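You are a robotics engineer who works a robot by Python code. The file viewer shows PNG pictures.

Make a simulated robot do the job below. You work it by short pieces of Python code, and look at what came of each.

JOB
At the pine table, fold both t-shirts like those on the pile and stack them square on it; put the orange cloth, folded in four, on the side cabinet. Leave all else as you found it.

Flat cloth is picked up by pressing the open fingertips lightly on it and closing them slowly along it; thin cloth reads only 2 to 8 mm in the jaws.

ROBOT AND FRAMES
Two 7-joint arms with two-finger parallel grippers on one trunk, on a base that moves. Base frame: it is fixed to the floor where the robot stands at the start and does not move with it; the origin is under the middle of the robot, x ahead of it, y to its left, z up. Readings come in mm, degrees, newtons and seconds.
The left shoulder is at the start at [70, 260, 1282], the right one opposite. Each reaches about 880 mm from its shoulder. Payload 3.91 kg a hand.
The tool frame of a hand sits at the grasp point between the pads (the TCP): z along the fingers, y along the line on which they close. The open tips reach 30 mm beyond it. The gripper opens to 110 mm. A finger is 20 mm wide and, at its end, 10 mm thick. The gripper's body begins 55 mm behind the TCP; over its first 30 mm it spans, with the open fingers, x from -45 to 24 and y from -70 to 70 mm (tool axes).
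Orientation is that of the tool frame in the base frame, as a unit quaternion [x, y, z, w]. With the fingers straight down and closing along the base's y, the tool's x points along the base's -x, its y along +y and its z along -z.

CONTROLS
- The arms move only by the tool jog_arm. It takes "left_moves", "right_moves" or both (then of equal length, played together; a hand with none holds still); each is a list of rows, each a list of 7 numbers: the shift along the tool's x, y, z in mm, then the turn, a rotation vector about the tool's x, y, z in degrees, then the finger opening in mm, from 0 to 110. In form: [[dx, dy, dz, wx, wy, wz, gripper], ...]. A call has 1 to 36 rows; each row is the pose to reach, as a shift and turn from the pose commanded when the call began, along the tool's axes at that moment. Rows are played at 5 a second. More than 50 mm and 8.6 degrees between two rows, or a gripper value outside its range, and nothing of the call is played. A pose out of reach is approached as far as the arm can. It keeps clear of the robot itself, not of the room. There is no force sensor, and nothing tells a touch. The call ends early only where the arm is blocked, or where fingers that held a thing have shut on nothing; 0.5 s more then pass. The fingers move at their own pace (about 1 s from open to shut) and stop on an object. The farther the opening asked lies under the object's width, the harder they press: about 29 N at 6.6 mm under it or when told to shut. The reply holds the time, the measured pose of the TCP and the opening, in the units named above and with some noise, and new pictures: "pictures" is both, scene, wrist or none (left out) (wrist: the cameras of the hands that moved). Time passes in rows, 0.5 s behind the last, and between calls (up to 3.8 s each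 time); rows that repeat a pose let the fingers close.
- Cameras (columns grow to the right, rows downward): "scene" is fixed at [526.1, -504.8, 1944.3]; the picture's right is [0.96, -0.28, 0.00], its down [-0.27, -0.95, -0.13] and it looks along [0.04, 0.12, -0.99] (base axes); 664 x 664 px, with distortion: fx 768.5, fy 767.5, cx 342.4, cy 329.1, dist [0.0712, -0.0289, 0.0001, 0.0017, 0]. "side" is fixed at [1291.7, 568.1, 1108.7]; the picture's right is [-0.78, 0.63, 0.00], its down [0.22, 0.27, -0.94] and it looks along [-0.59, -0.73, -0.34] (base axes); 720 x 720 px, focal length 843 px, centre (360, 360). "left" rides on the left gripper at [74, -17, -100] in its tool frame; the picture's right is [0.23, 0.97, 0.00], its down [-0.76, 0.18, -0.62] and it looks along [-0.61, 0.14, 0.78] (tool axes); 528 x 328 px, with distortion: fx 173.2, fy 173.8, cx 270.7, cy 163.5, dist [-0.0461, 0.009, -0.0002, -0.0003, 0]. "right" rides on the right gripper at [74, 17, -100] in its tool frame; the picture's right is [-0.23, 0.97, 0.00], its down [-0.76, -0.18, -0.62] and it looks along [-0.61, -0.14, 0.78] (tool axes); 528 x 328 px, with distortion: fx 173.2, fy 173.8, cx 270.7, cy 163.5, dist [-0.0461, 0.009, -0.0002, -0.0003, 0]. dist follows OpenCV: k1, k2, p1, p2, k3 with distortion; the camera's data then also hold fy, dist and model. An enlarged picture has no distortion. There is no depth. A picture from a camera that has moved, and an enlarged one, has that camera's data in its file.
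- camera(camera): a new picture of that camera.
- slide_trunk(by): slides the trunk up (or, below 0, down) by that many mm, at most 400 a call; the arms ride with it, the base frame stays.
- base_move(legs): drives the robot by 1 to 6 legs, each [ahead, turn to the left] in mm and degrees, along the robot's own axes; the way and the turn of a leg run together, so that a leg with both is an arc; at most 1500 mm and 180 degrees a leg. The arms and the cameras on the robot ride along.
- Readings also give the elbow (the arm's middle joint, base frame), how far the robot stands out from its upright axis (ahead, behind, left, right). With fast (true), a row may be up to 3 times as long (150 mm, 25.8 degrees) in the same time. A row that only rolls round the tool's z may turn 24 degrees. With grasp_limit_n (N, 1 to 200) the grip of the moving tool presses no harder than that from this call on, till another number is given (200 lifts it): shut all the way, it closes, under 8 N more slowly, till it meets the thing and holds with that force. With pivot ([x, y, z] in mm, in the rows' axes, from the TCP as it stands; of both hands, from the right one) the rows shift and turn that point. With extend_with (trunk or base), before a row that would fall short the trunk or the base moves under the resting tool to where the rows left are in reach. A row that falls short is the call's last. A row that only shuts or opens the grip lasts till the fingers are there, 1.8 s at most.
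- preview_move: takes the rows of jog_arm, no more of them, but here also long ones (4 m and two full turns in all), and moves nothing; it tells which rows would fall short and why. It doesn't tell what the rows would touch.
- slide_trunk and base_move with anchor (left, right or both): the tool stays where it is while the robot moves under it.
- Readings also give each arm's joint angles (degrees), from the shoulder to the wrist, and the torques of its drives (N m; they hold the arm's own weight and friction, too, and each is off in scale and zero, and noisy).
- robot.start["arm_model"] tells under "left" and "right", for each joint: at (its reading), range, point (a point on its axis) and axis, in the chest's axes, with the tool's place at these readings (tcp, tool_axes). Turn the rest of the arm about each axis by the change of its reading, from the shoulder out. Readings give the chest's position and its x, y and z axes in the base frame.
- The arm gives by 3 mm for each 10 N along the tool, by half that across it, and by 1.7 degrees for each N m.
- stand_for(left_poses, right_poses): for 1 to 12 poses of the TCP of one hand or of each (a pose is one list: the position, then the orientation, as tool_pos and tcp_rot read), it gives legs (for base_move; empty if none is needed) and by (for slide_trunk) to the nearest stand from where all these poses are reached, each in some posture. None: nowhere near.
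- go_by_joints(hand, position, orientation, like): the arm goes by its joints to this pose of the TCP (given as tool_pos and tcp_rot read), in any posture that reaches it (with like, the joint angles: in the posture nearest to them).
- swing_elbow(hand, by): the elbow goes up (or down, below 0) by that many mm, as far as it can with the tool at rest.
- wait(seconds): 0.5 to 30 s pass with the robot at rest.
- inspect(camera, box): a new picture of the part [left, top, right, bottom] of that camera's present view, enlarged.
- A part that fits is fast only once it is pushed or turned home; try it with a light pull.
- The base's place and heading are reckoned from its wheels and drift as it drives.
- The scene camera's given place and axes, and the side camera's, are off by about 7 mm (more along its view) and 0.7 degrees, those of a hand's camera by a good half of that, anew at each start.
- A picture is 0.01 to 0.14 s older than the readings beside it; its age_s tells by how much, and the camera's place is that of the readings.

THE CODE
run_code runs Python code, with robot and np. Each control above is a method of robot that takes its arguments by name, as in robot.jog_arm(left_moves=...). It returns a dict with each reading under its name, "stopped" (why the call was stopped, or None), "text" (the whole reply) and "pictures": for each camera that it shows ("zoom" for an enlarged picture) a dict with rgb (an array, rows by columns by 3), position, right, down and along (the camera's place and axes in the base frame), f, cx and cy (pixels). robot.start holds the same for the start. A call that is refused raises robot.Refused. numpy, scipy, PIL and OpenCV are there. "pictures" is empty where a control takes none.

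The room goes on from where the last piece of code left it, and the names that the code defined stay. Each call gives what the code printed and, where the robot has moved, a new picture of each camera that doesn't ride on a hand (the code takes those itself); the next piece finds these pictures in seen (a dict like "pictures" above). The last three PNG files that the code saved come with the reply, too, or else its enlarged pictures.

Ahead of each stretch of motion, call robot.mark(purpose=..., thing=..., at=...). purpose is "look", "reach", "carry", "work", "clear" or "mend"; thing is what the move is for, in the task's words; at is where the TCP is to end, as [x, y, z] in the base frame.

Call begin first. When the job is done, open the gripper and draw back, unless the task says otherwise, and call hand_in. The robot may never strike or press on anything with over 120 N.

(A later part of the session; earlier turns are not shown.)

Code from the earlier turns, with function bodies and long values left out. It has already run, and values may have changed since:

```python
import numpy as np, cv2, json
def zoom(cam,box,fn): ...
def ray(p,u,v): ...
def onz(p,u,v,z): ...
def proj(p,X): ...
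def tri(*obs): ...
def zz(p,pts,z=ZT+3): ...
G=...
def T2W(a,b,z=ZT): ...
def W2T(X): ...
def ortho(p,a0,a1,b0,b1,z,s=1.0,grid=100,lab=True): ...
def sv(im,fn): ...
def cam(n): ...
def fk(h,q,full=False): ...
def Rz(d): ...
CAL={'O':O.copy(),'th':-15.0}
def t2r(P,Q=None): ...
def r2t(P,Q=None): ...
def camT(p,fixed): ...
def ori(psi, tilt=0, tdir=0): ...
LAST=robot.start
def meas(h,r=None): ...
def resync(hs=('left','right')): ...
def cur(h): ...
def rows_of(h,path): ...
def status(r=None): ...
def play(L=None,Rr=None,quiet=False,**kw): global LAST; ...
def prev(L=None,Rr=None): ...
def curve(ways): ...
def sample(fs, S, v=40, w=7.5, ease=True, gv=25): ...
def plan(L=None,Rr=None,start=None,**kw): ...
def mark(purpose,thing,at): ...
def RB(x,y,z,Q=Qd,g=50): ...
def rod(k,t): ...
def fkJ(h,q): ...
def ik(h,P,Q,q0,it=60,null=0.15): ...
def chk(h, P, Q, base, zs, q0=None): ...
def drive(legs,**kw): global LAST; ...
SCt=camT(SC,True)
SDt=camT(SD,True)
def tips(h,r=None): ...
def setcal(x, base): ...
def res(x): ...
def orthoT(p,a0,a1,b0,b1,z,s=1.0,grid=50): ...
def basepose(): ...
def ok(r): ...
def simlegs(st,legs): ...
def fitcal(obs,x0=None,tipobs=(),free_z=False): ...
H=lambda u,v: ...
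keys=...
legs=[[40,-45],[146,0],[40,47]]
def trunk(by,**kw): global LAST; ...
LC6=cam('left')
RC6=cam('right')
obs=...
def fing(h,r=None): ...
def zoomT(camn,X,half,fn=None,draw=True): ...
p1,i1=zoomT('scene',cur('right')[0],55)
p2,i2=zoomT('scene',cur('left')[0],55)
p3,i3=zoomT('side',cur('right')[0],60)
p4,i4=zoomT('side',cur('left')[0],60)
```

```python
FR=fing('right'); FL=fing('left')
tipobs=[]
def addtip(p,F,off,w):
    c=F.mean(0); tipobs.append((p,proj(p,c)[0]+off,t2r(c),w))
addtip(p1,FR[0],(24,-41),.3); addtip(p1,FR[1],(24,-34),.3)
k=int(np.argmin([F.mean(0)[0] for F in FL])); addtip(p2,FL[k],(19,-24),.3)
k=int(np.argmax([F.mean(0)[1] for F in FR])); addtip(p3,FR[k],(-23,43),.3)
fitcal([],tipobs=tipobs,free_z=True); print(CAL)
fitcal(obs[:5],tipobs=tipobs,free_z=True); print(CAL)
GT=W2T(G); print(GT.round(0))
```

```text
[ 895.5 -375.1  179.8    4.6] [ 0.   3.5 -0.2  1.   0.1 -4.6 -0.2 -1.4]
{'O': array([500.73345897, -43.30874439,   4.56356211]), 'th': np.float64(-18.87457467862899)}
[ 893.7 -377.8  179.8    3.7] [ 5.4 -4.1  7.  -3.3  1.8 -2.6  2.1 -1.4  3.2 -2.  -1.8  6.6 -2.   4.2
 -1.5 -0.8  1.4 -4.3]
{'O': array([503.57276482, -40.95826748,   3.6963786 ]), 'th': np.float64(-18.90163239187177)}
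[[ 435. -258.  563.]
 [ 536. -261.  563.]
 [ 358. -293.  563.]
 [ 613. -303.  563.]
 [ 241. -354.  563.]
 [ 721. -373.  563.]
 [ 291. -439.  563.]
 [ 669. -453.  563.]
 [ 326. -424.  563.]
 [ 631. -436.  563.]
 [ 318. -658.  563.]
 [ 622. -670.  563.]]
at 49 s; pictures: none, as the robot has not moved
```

```python
fitcal([],tipobs=tipobs,free_z=True)
gL=np.array([388,-642,590.]); gR=np.array([401.5,-296,590.])
QL=ori(88); QR=ori(268)
pl,pr=plan([(gL+[20,20,90],ori(88,8,180),56),(gL+[0,0,18],QL,56)],[(gR+[15,40,100],ori(235,15,180),56),(gR+[0,0,18],QR,56)])
print(len(pl)); r=prev(pl,pr)
if ok(r):
    mark('reach','green t-shirt',gR); play(pl,pr)
    p3,i3=zoomT('side',cur('right')[0],60); p4,i4=zoomT('side',cur('left')[0],60); sv(np.hstack([i3,i4]),'z2.png')
    LC7=cam('left'); RC7=cam('right')
    sv(cv2.resize(np.vstack([LC7['rgb'],RC7['rgb']]),None,fx=2,fy=2,interpolation=cv2.INTER_CUBIC),'z1.png')
```

```text
[ 895.5 -375.1  179.8    4.6] [ 0.   3.5 -0.2  1.   0.1 -4.6 -0.2 -1.4]
15
every row is in reach
left tcp [ 387.5 -642.6  607. ] err [-0.5 -0.6 -1. ] ang 0.1 w 55.0 q [15, 1, 5, 77, -16, -92, -80] elb [ 695. -639.  816.]
right tcp [ 401.7 -295.9  606.8] err [ 0.2  0.1 -1.2] ang 0.2 w 55.0 q [18, -7, -21, 71, -8, -90, -58] elb [ 684. -170.  827.]
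t 52.1 chest [ 896. -372. 1174.] stopped None
at 52 s; pictures: scene, side, z2.png, z1.png
```

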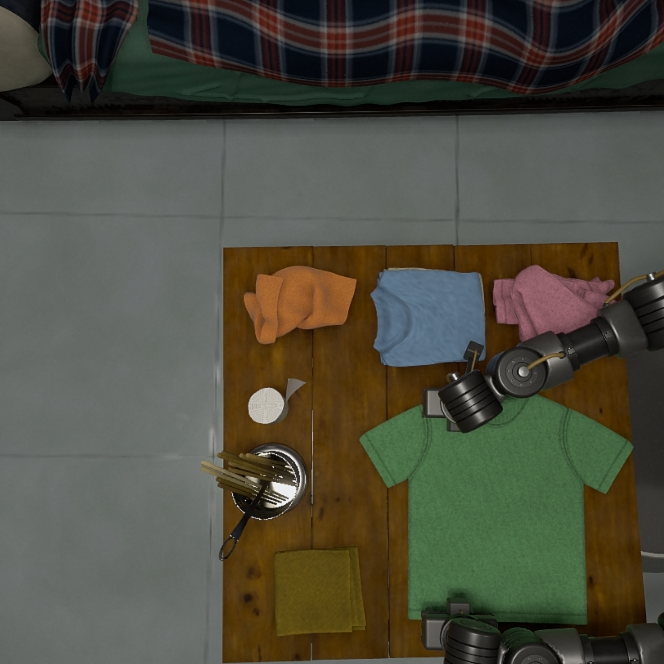

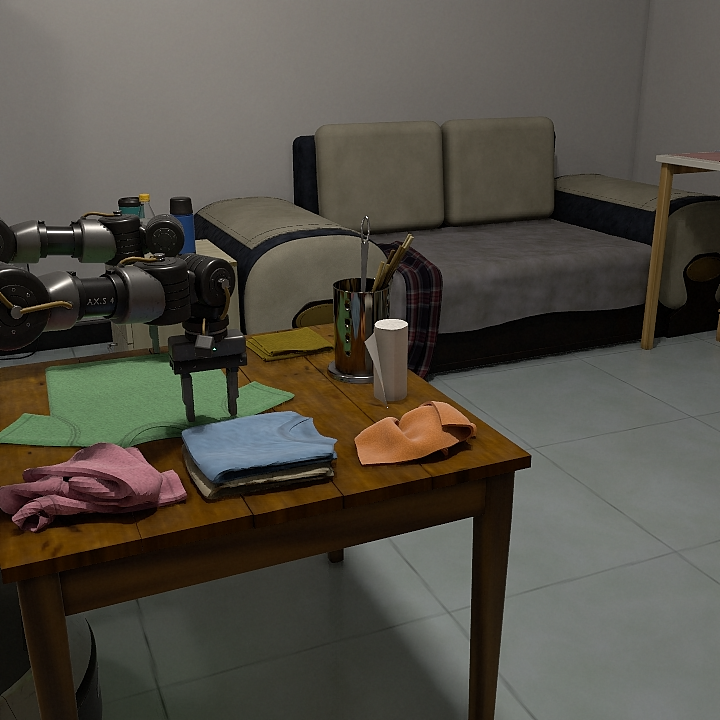

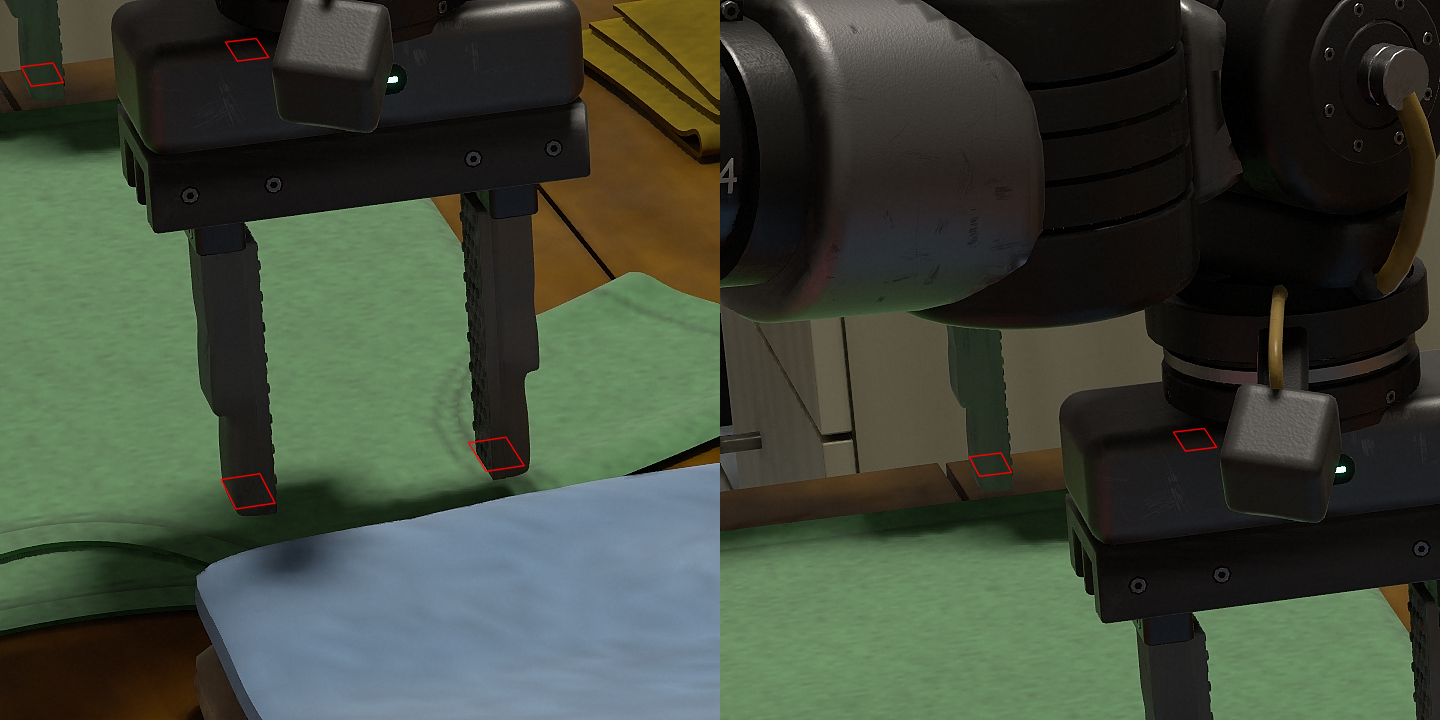

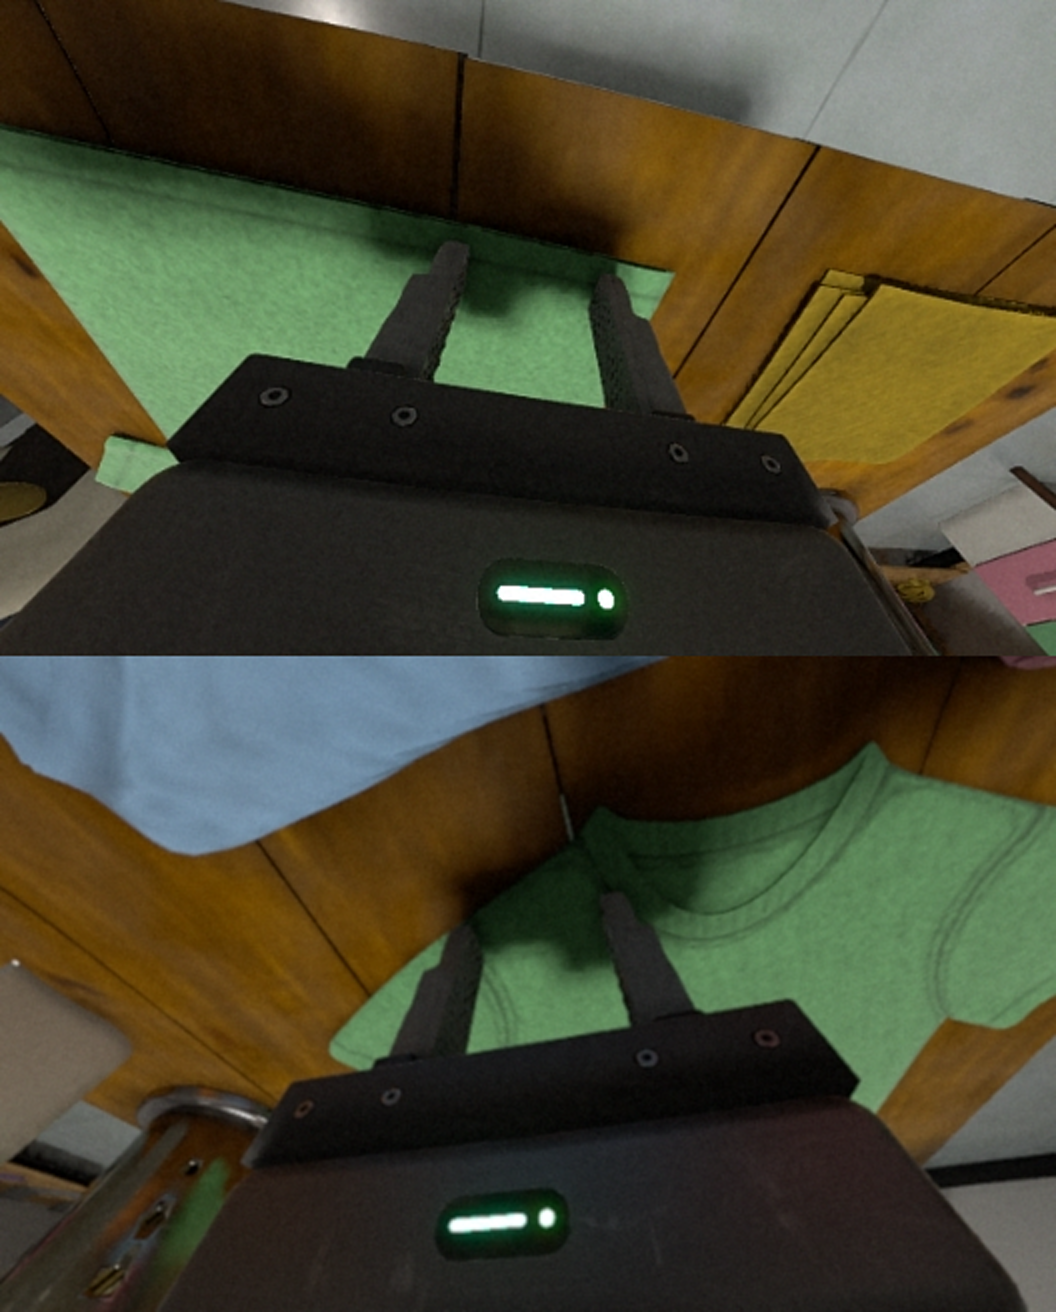

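```python
def wristmap(h,z=565,half=130,s=2.5,p=None):
    p=camT(p or cam(h),False); P=cur(h)[0]
    a0,a1,b0,b1=P[0]-half,P[0]+half,P[1]-half,P[1]+half
    im=orthoT(p,a0,a1,b0,b1,z,s,50)
    for F in fing(h):
        cv2.polylines(im,[np.round(np.c_[(F[:,0]-a0)*s,(b1-F[:,1])*s]*8).astype(np.int32)],True,(255,0,0),1,cv2.LINE_AA,3)
    return im
sv(np.hstack([wristmap('left'),wristmap('right')]),'z1.png')
ims=[]
for h in ('left','right'):
    p=camT(robot.inspect(camera=h,box=[180,80,360,192])['pictures']['zoom'],False); im=p['rgb'].copy()
    for F in fing(h): cv2.polylines(im,[np.round(proj(p,F)*8).astype(np.int32)],True,(255,0,0),1,cv2.LINE_AA,3)
    ims.append(im)
sv(np.hstack(ims),'z2.png')
```

```text
at 52 s; pictures: z1.png, z2.png
```

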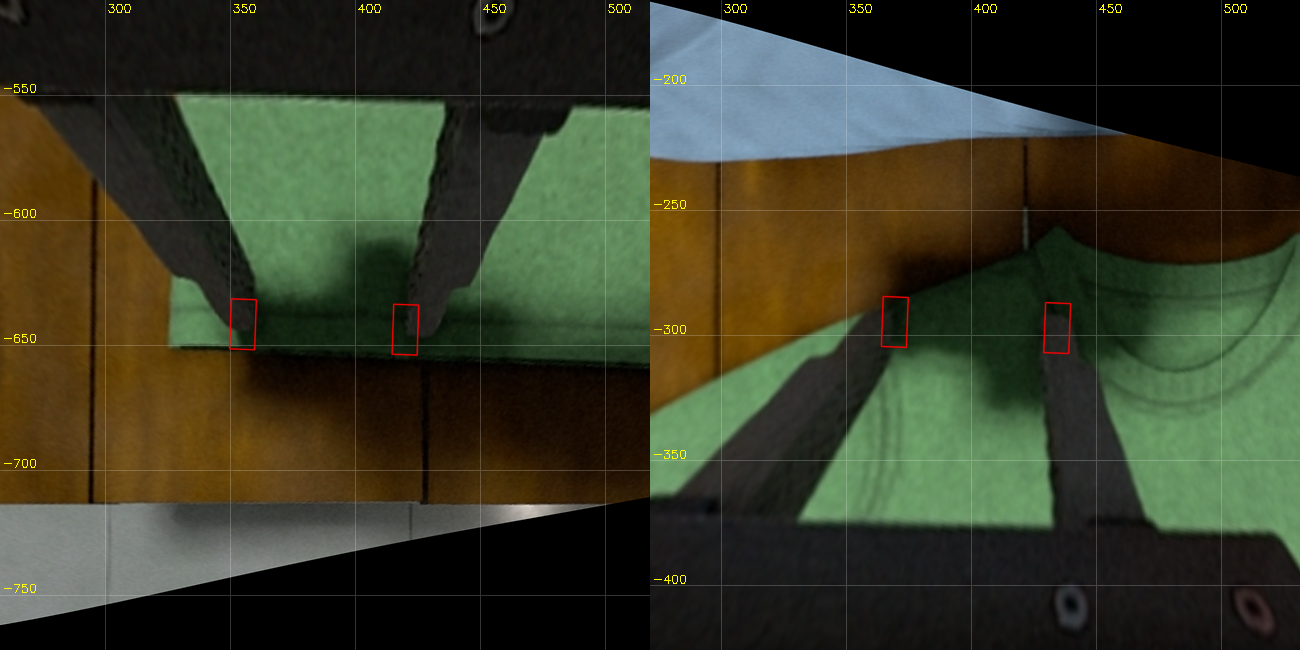

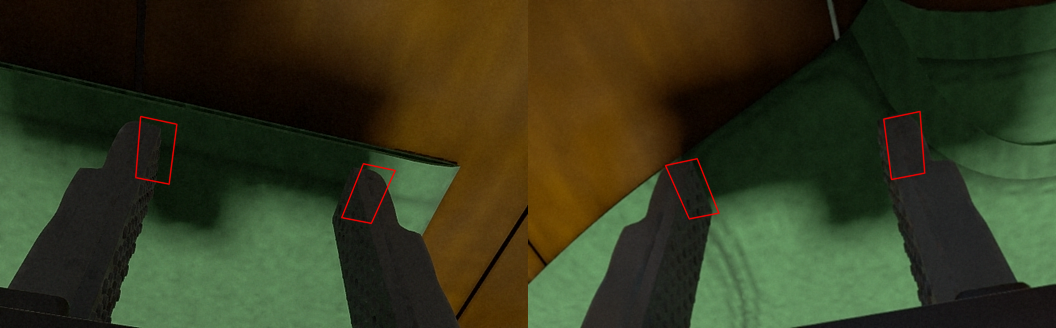

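```python
CAL['O']=CAL['O']+Rz(CAL['th'])@[3,4.5,0]
WOFF={'left':(4.1,-1.0),'right':(1.8,-0.9)}
def wcam(h,box=None):
    p=camT(cam(h) if box is None else robot.inspect(camera=h,box=box)['pictures']['zoom'],False)
    p['position']=p['position']+WOFF[h][0]*p['right']+WOFF[h][1]*p['down']; return p
def wristmap(h,z=565,half=130,s=2.5):
    p=wcam(h); P=cur(h)[0]
    a0,a1,b0,b1=P[0]-half,P[0]+half,P[1]-half,P[1]+half
    im=orthoT(p,a0,a1,b0,b1,z,s,50)
    for F in fing(h):
        cv2.polylines(im,[np.round(np.c_[(F[:,0]-a0)*s,(b1-F[:,1])*s]*8).astype(np.int32)],True,(255,0,0),1,cv2.LINE_AA,3)
    return im
tq0=[np.array(LAST[h+'_joint torques']) for h in ('left','right')]
Z=lambda P,z:np.array([P[0],P[1],z],float)
play([(Z(gL,z),QL,56) for z in (601,596,593)],[(Z(gR,z),QR,56) for z in (601,596,593)])
print([ (np.array(LAST[h+'_joint torques'])-t).round(1) for h,t in zip(('left','right'),tq0)])
```

```text
left tcp [ 387.9 -642.2  595.2] err [-0.1 -0.2  2.2] ang 0.2 w 55.0 q [15, 1, 4, 75, -16, -90, -80] elb [ 695. -645.  816.]
right tcp [ 401.8 -295.6  594.7] err [0.3 0.4 1.7] ang 0.2 w 55.0 q [18, -7, -21, 69, -8, -88, -58] elb [ 682. -172.  826.]
t 53.0 chest [ 895. -376. 1174.] stopped None
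[array([-1.3,  0.2,  0.3, -2.1, -0. ,  0.2, -0. ]), array([-2. ,  0.3,  0.8, -2. , -0. ,  0.1, -0.1])]
at 53 s; pictures: scene, side
```

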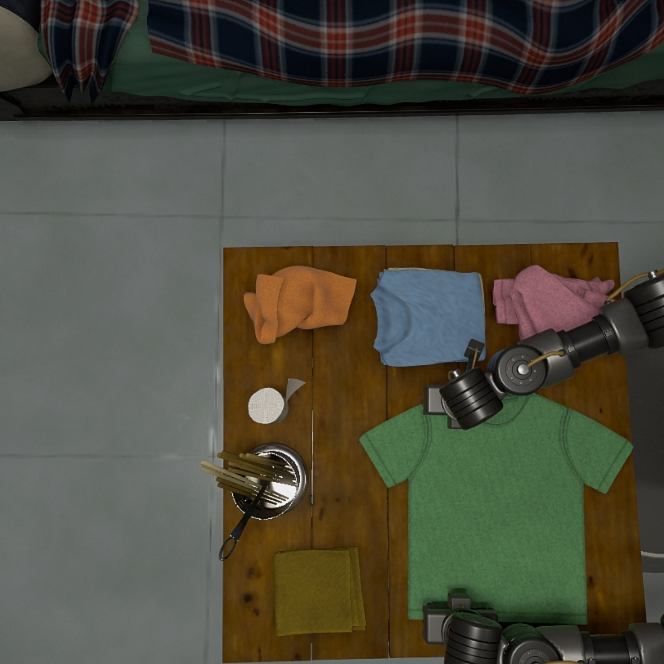

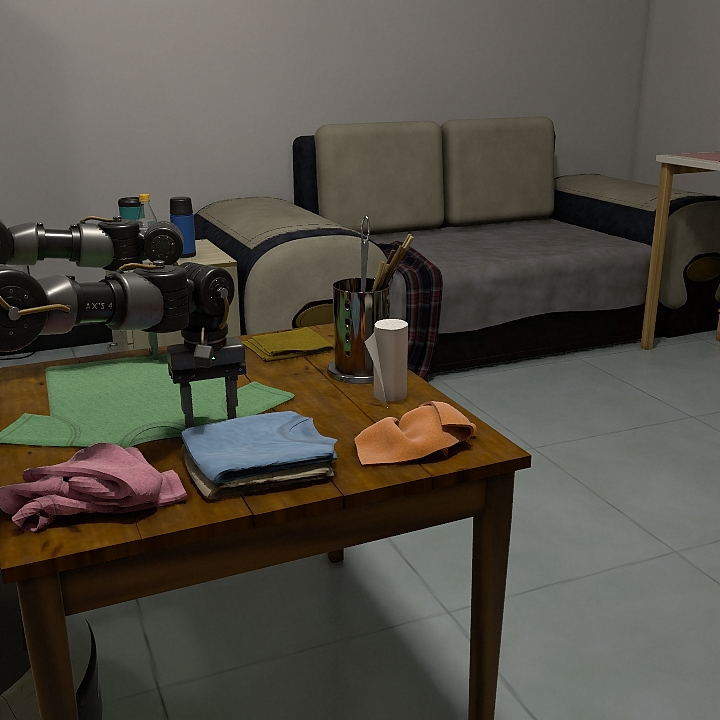

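```python
def closing(P,Q,g0,step=7):
    gs=list(np.arange(g0-step,11,-step))+[0,0]
    return [(np.array(P,float),Q,float(g)) for g in gs]
def wpics(fn='z1.png',box=None):
    ims=[wcam(h,box)['rgb'] for h in ('left','right')]
    sv(cv2.resize(np.vstack(ims),None,fx=1.7,fy=1.7,interpolation=cv2.INTER_CUBIC),fn)
mark('work','green t-shirt',Z(gR,593))
play(closing(Z(gL,593),QL,56),closing(Z(gR,593),QR,56))
wpics('z1.png',[160,60,380,197])
p3,i3=zoomT('side',cur('right')[0],90,'z2.png',draw=False)
```

```text
left tcp [ 387.6 -641.8  595.3] err [-0.4  0.2  2.3] ang 0.3 w 4.7 q [15, 1, 4, 75, -16, -90, -79] elb [ 695. -645.  815.]
right tcp [ 401.5 -296.3  594.7] err [ 0.  -0.3  1.7] ang 0.3 w 4.7 q [18, -7, -21, 69, -8, -88, -58] elb [ 683. -171.  825.]
t 61.4 chest [ 894. -376. 1174.] stopped None
at 61 s; pictures: scene, side, z1.png, z2.png
```

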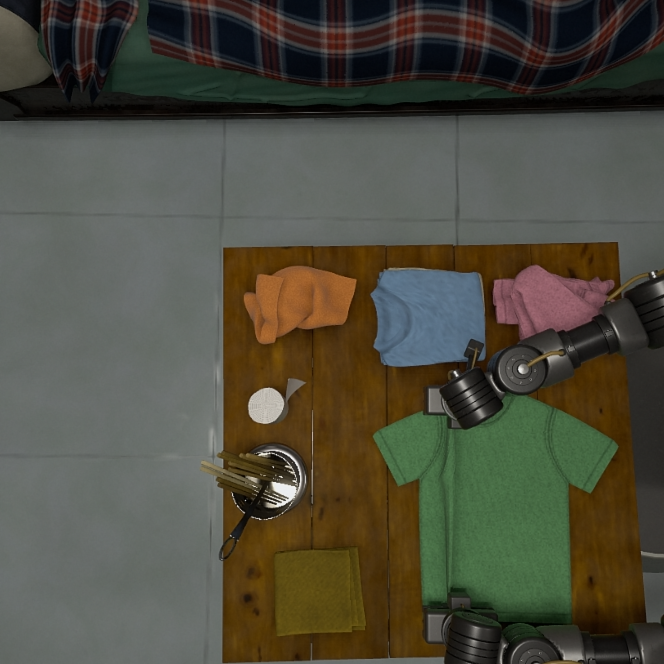

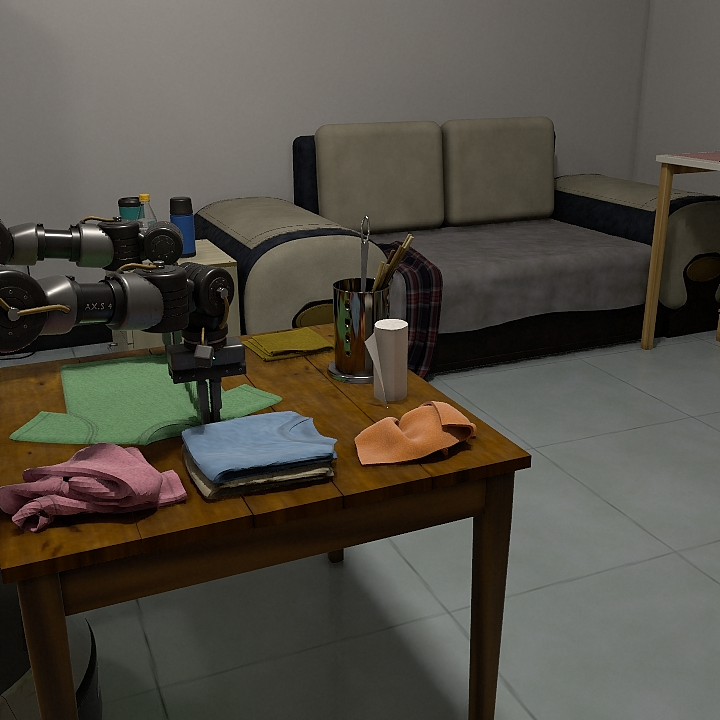

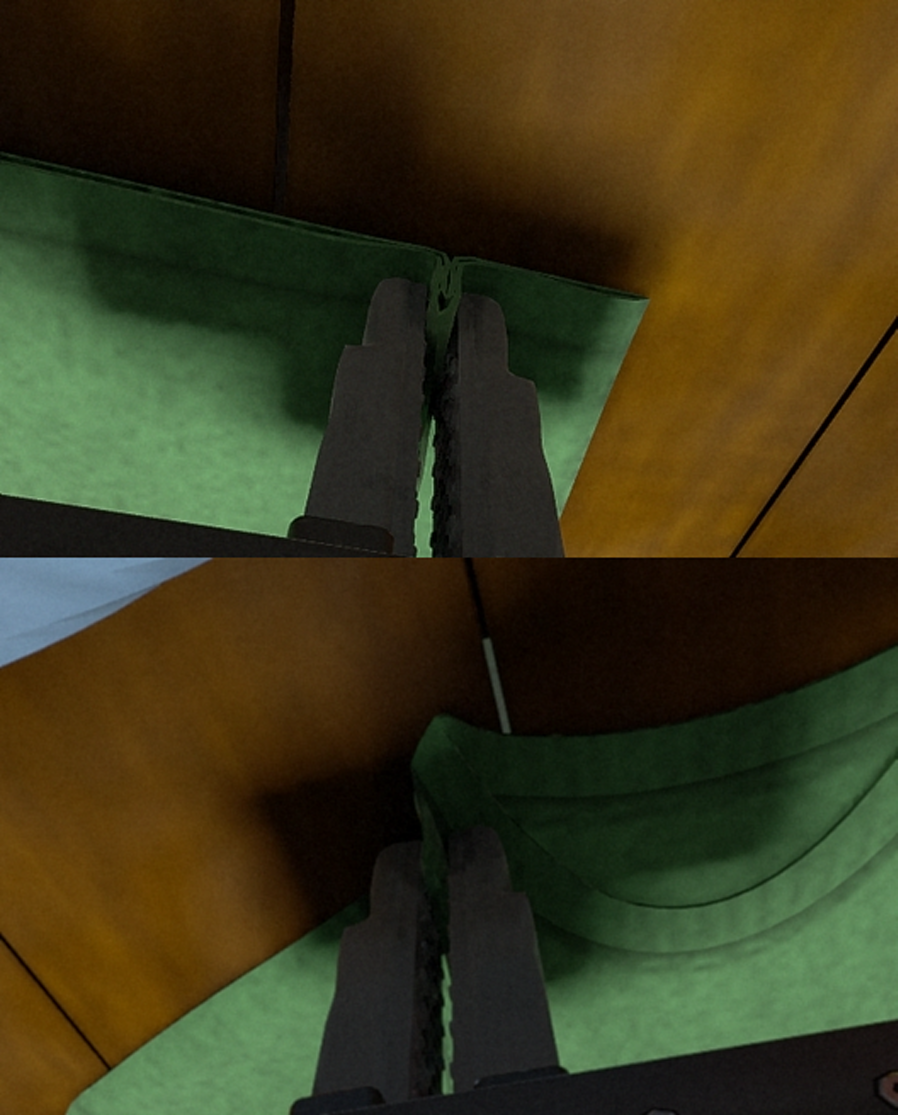

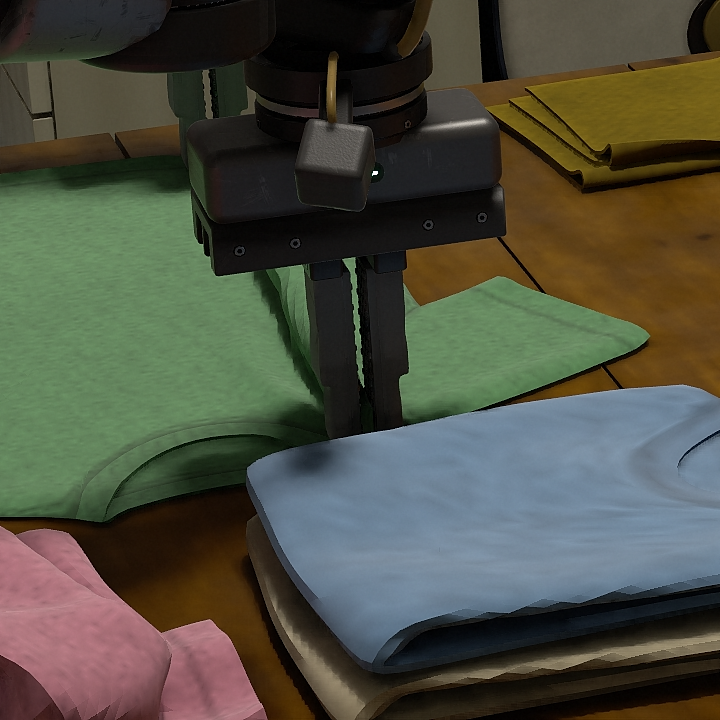

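```python
def pair(a,z,tilt,bL=-657,bR=-310,g=0,dang=0):
    return (np.array([a,bL,z],float),ori(90+dang,tilt,180),g),(np.array([a,bR,z],float),ori(270+dang,tilt,180),g)
W=[((gL+[2,-2,100]),ori(88,8,180),0),((gR+[-2,-2,100]),ori(268,8,180),0)]
w2=pair(345,830,25,-652,-305); w3=pair(275,903,38)
pl,pr=plan([W[0],w2[0],w3[0]],[W[1],w2[1],w3[1]],v=32)
print(len(pl)); r=prev(pl,pr)
if ok(r):
    mark('work','green t-shirt',w3[1][0]); play(pl,pr); wpics('z1.png')
    zoomT('side',(300,-400,740),170,'z2.png',draw=False)
```

```text
13
every row is in reach
left tcp [ 274.7 -657.   902.9] err [-0.3 -0.  -0.1] ang 0.2 w 4.7 q [27, -5, 12, 110, -16, -99, -86] elb [ 622. -611.  852.]
right tcp [ 275.5 -310.1  901.3] err [ 0.5 -0.1 -1.7] ang 0.1 w 4.3 q [35, -1, -32, 101, -12, -99, -47] elb [ 584. -135.  880.]
t 64.5 chest [ 893. -377. 1174.] stopped None
at 65 s; pictures: scene, side, z1.png, z2.png
```

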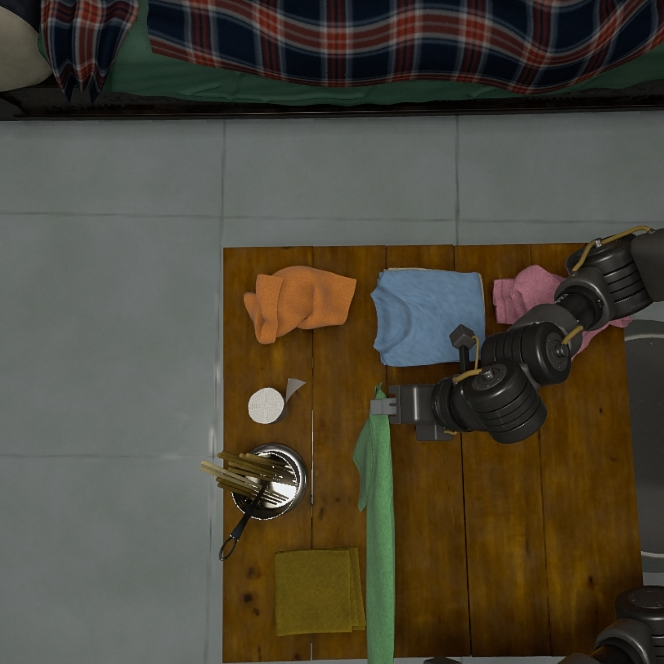

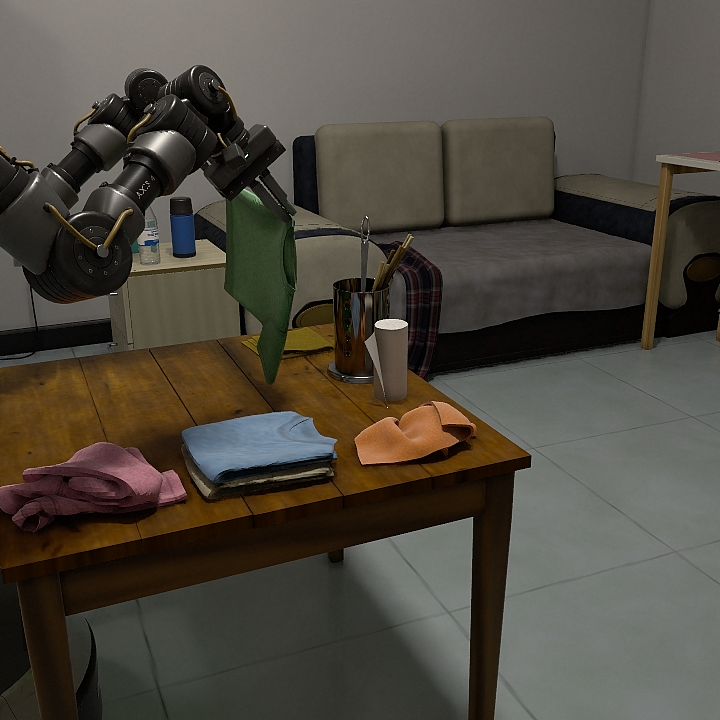

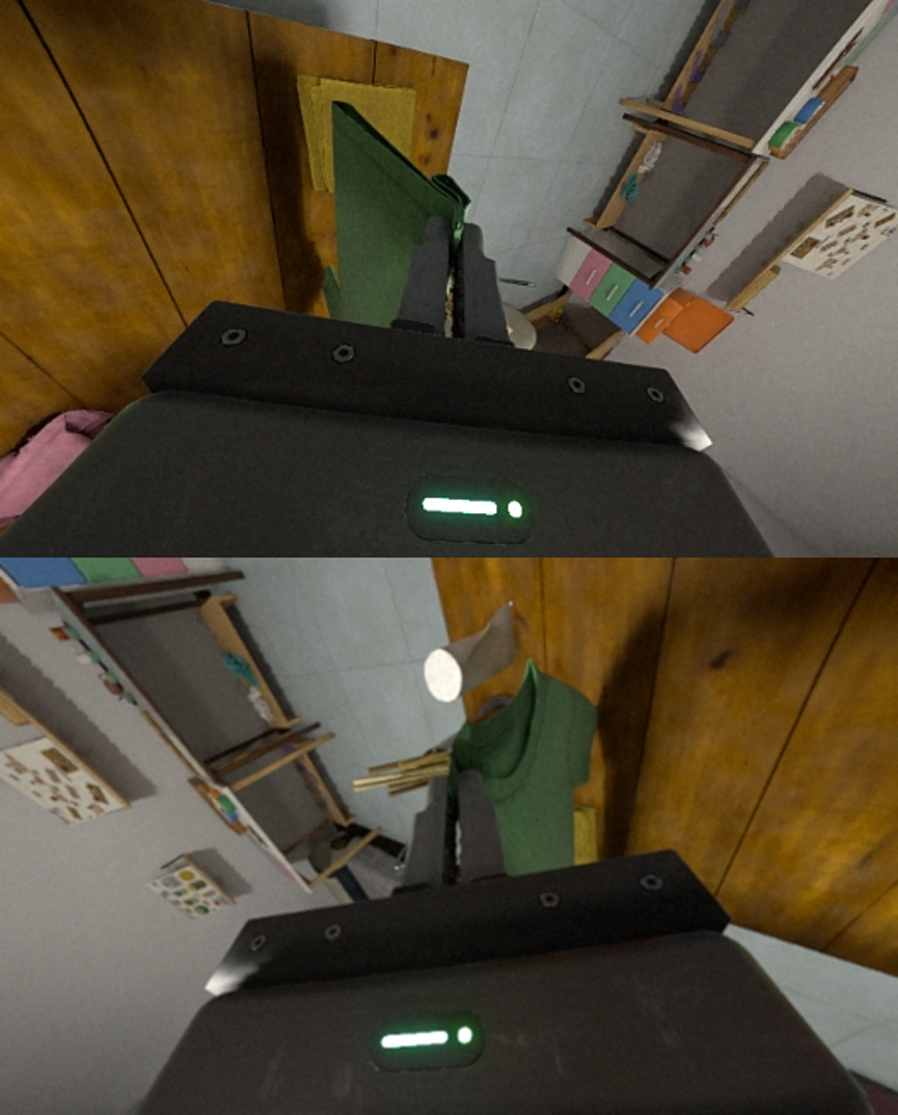

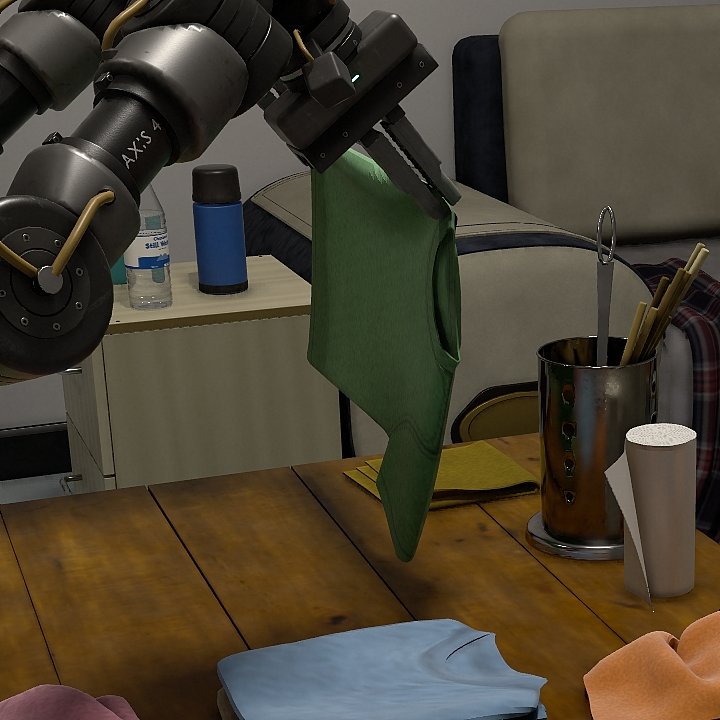

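```python
ws=[pair(325,872,38),pair(415,797,38),pair(515,698,40),pair(590,625,40),pair(632,597,40)]
pl,pr=plan([w[0] for w in ws],[w[1] for w in ws],v=32)
print(len(pl)); r=prev(pl,pr)
if ok(r):
    mark('work','green t-shirt',ws[-1][1][0]); play(pl,pr); wpics('z1.png')
def topview(fn='z2.png',box=(230,760,-740,-220),z=566,s=1.8):
    a0,a1,b0,b1=box
    c=proj(SCt,np.array([[a0,b0,z],[a0,b1,z],[a1,b0,z],[a1,b1,z]],float)); lo=np.clip(c.min(0),0,664); hi=np.clip(c.max(0),0,664)
    m=min(664,max(hi-lo)); lo=np.clip(lo,0,664-m)
    p=camT(robot.inspect(camera='scene',box=[int(lo[0]),int(lo[1]),int(lo[0]+m),int(lo[1]+m)])['pictures']['zoom'],True)
    im=orthoT(p,a0,a1,b0,b1,z,s,50)
    if fn: sv(im,fn)
    return p,im
topview();
```

```text
16
left hand would fall short: row 8, 9, 10, 11, 12, 13, 14, 15, 16 (row 8: the arm would meet the robot's body; short by 21.0 mm and 0.0 degrees; another posture of the arm reaches the last pose; with extend_with the robot looks for a place from which the rows are in reach)
at 67 s; pictures: scene, side, z2.png
```

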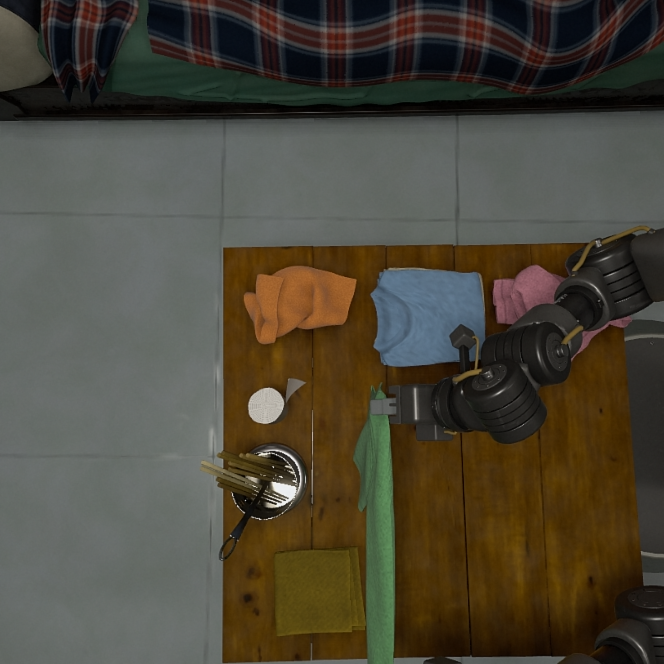

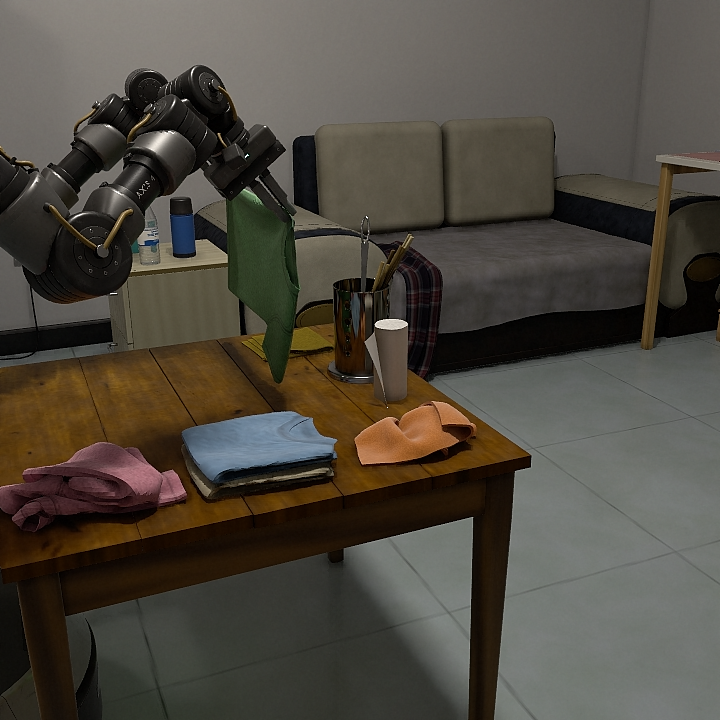

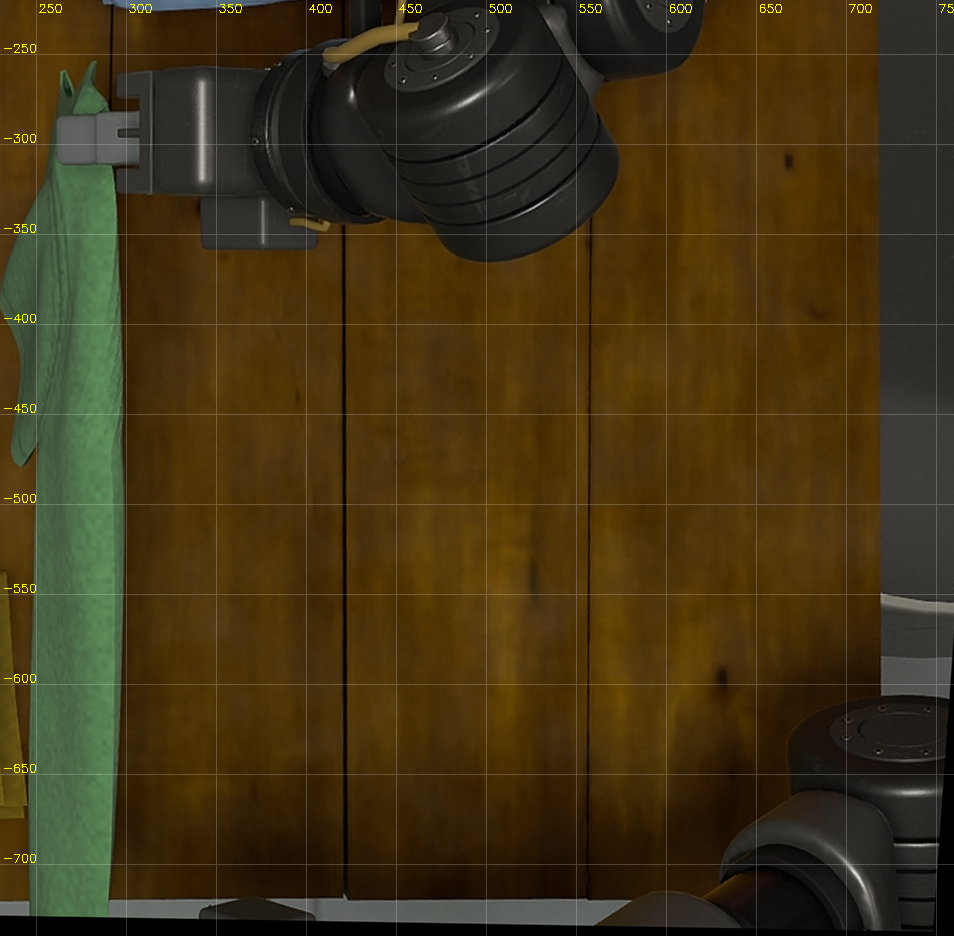

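```python
for tilts,db in [((35,30,25,25,25),0),((45,50,50,45,42),0),((38,38,40,40,40),-15),((30,20,15,20,30),0)]:
    ws=[pair(a,z,t,-657+db,-310+db) for (a,z),t in zip([(325,872),(415,797),(515,698),(590,625),(632,597)],tilts)]
    pl,pr=plan([w[0] for w in ws],[w[1] for w in ws],v=32); print(tilts,db); r=prev(pl,pr)
```

```text
(35, 30, 25, 25, 25) 0
left hand would fall short: row 12, 13, 14, 15, 16 (row 12: the arm would meet the robot's body; short by 32.0 mm and 0.0 degrees; another posture of the arm reaches the last pose; with extend_with the robot looks for a place from which the rows are in reach)
(45, 50, 50, 45, 42) 0
left hand would fall short: row 5, 6, 7, 8, 9, 10, 11, 12, 13, 14, 15, 16 (row 5: the arm would meet the robot's body; short by 32.0 mm and 1.0 degrees; another posture of the arm reaches the last pose; with extend_with the robot looks for a place from which the rows are in reach)
(38, 38, 40, 40, 40) -15
left hand would fall short: row 9, 10, 11, 12, 13, 14, 15, 16, 17 (row 9: the arm would meet the robot's body; short by 30.0 mm and 1.0 degrees; another posture of the arm reaches the last pose; with extend_with the robot looks for a place from which the rows are in reach)
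(30, 20, 15, 20, 30) 0
every row is in reach
at 67 s; pictures: scene, side
```

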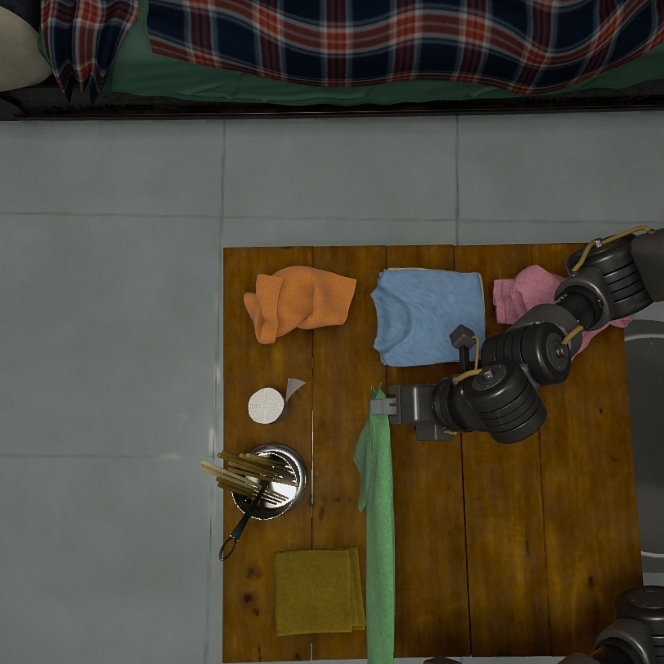

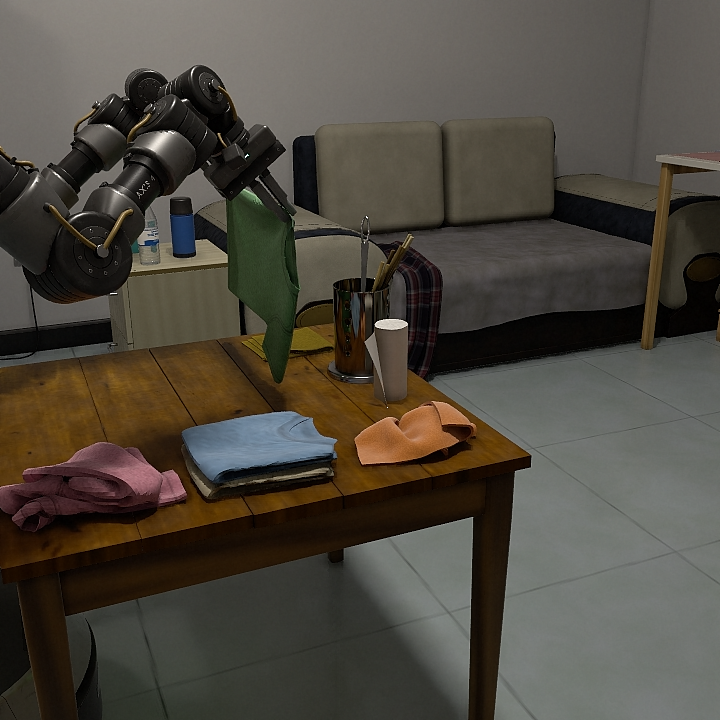

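```python
for tilts in [(30,20,15,24,38),(30,20,15,20,30)]:
    ws=[pair(a,z,t) for (a,z),t in zip([(322,875),(412,802),(512,704),(588,630),(632,598)],tilts)]
    pl,pr=plan([w[0] for w in ws],[w[1] for w in ws],v=32); r=prev(pl,pr)
    if ok(r):
        mark('work','green t-shirt',ws[-1][1][0]); play(pl,pr); wpics('z1.png'); topview(); break
```

```text
left hand would fall short: row 14, 15, 16, 17 (row 14: the arm would meet the robot's body; short by 33.0 mm and 4.0 degrees; another posture of the arm reaches the last pose; with extend_with the robot looks for a place from which the rows are in reach)
every row is in reach
left tcp [ 631.9 -657.1  597.2] err [-0.1 -0.1 -0.8] ang 0.1 w 4.7 q [-36, -8, 14, 116, -14, -49, -91] elb [1017. -595.  850.]
right tcp [ 633.  -309.9  596.3] err [ 1.   0.1 -1.7] ang 0.5 w 4.3 q [39, 14, -123, 106, -5, -90, 36] elb [602. -49. 873.]
t 70.9 chest [ 893. -376. 1173.] stopped None
at 71 s; pictures: scene, side, z1.png, z2.png
```

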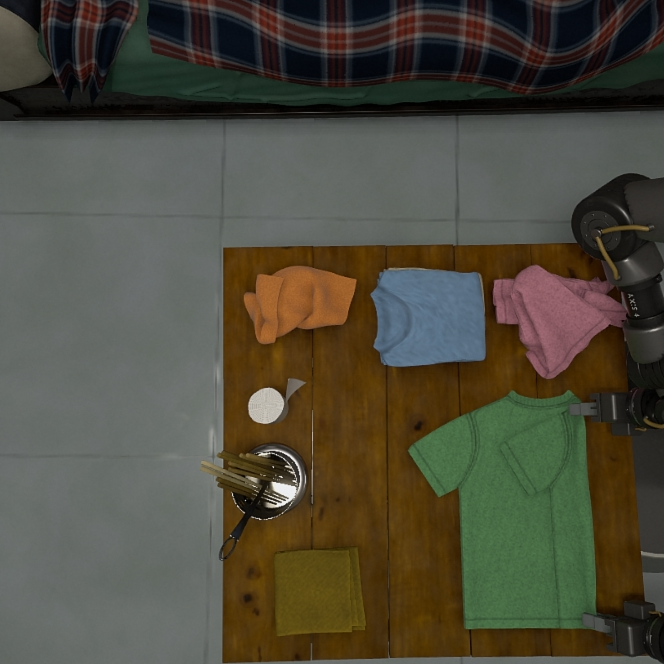

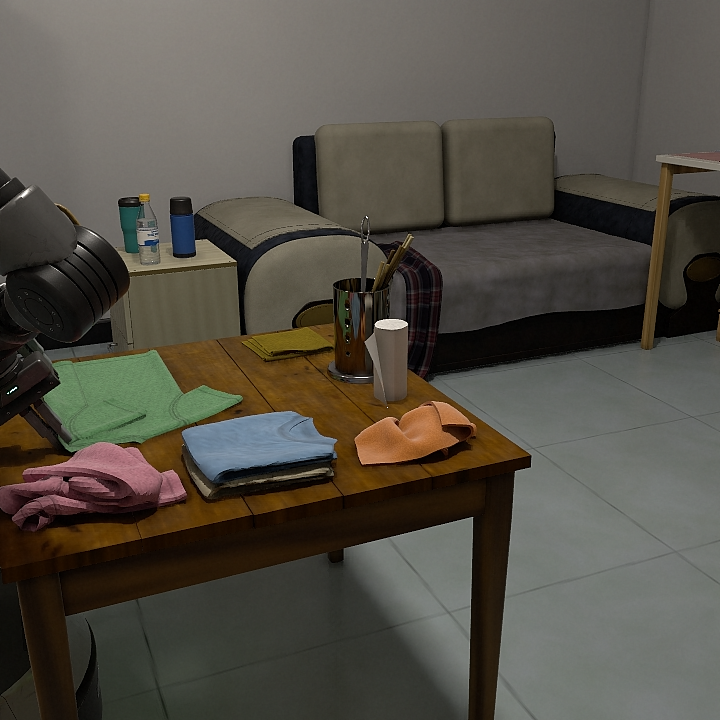

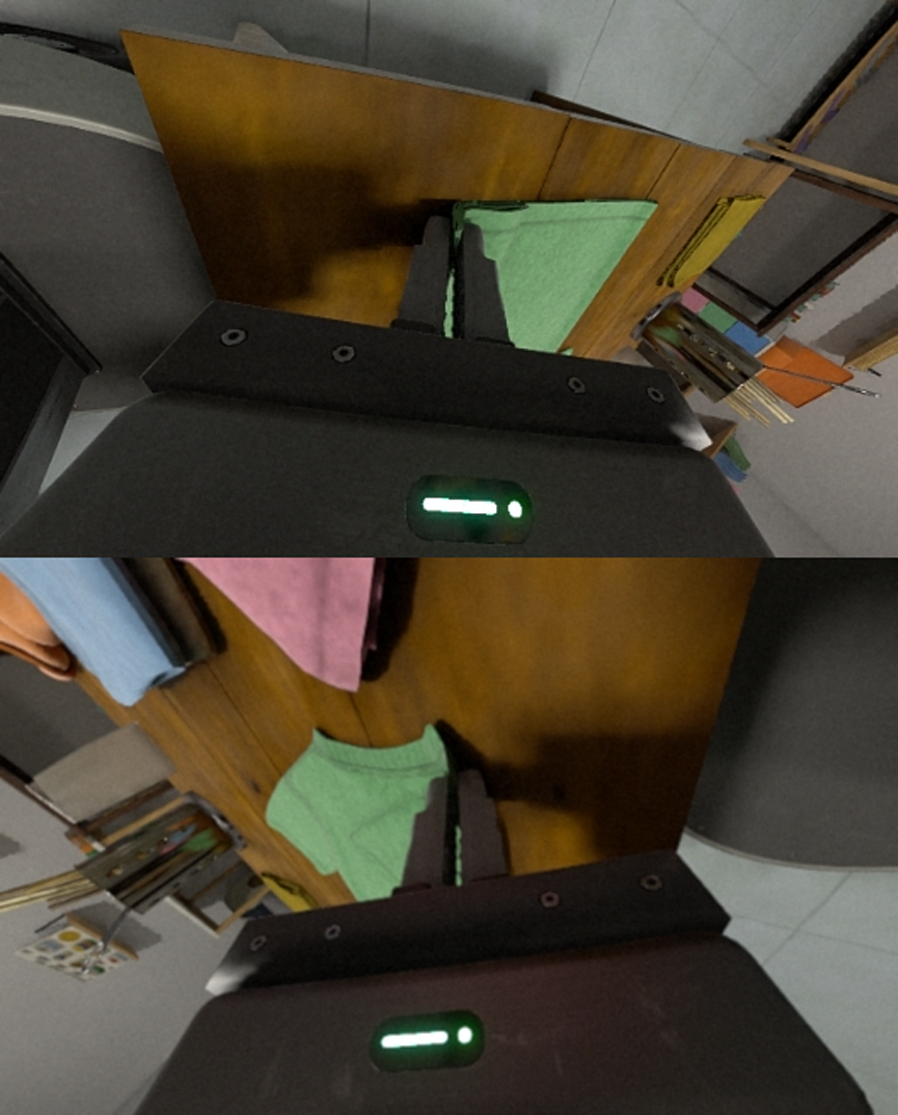

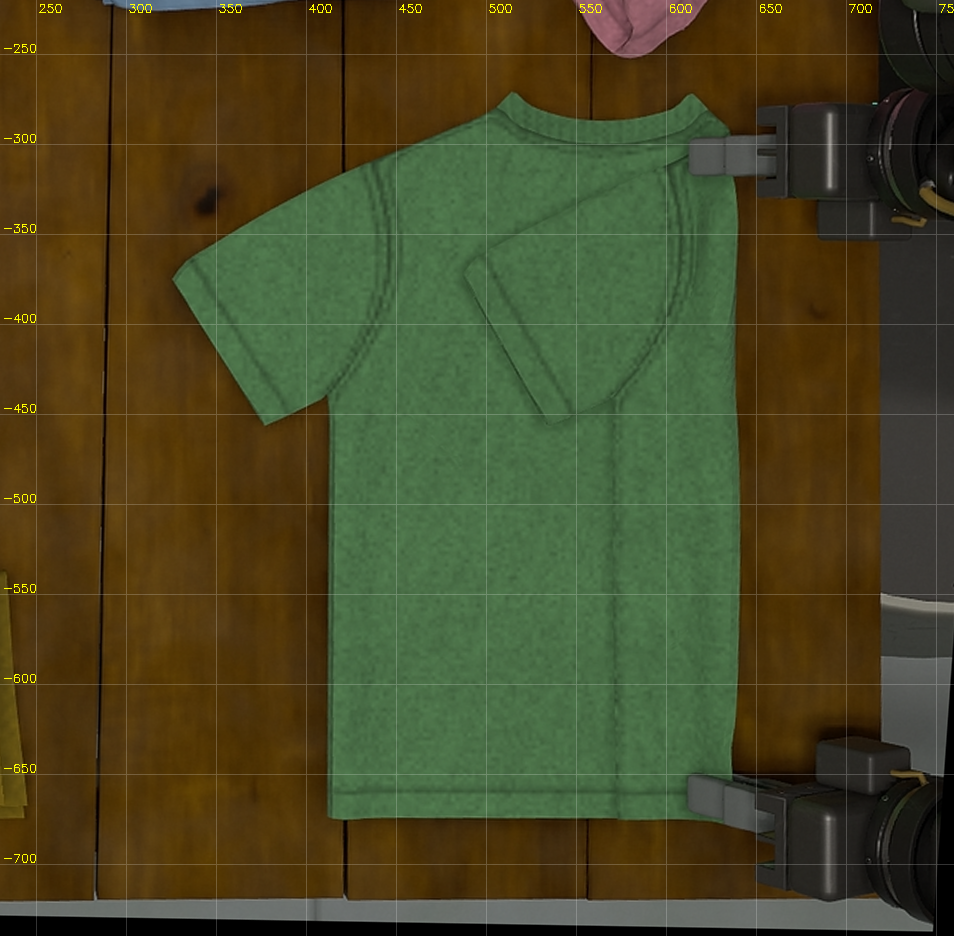

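```python
def tp(a,b,z,Q,g): return (np.array([a,b,z],float)-30*Q[:,2],Q,float(g))
def release_rows(h,opn=36,keep=1):
    # open so that the lower finger stays where it is
    P,Q,g=cur(h); y=Q[:,1]*np.sign(Q[2,1]) if abs(Q[2,1])>.05 else np.zeros(3); w=LAST[h+'_gripper_width']
    return [(P+y*keep*(o-w)/2+[0,0,0.5],Q,o) for o in (opn*.45,opn*.8,opn)]
def chain(L0,R0,L,Rr,**kw):
    st={'left':L0[-1] if L0 else cur('left'),'right':R0[-1] if R0 else cur('right')}
    a,b=plan(L,Rr,start=st,**kw)
    return ((L0 or [])+a if a else L0),((R0 or [])+b if b else R0)
l0,r0=release_rows('left'),release_rows('right')
PL,QLc,_=l0[-1]; PR,QRc,_=r0[-1]
hemP=(430,-660); slvP=(346,-383)
pl,pr=chain(l0,r0,[(PL+[12,0,16],QLc,36),(PL+[5,0,60],ori(90,18,180),36),tp(490,-660,625,ori(90,3,180),32),tp(*hemP,580,ori(90),32)],
                  [(PR+[12,0,16],QRc,36),(PR+[0,-5,60],ori(270,18,180),36),tp(440,-360,630,ori(270,3,180),32),tp(*slvP,580,ori(270),32)],v=lambda s:20 if s<1 else 42)
print(len(pl)); r=prev(pl,pr)
if ok(r):
    mark('reach','green t-shirt',pr[-1][0]); play(pl,pr); sv(np.hstack([wristmap('left'),wristmap('right')]),'z1.png'); topview()
```

```text
15
left hand would fall short: row 7 (row 7: the arm can't take that pose from this posture; short by 12.0 mm and 5.0 degrees; another posture of the arm reaches the last pose; with extend_with the robot looks for a place from which the rows are in reach)
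right hand would fall short: row 12, 13, 14, 15 (row 12: the arm would meet the robot's body; short by 23.0 mm and 1.0 degrees; another posture of the arm reaches the last pose; with extend_with the robot looks for a place from which the rows are in reach)
at 71 s; pictures: scene, side
```

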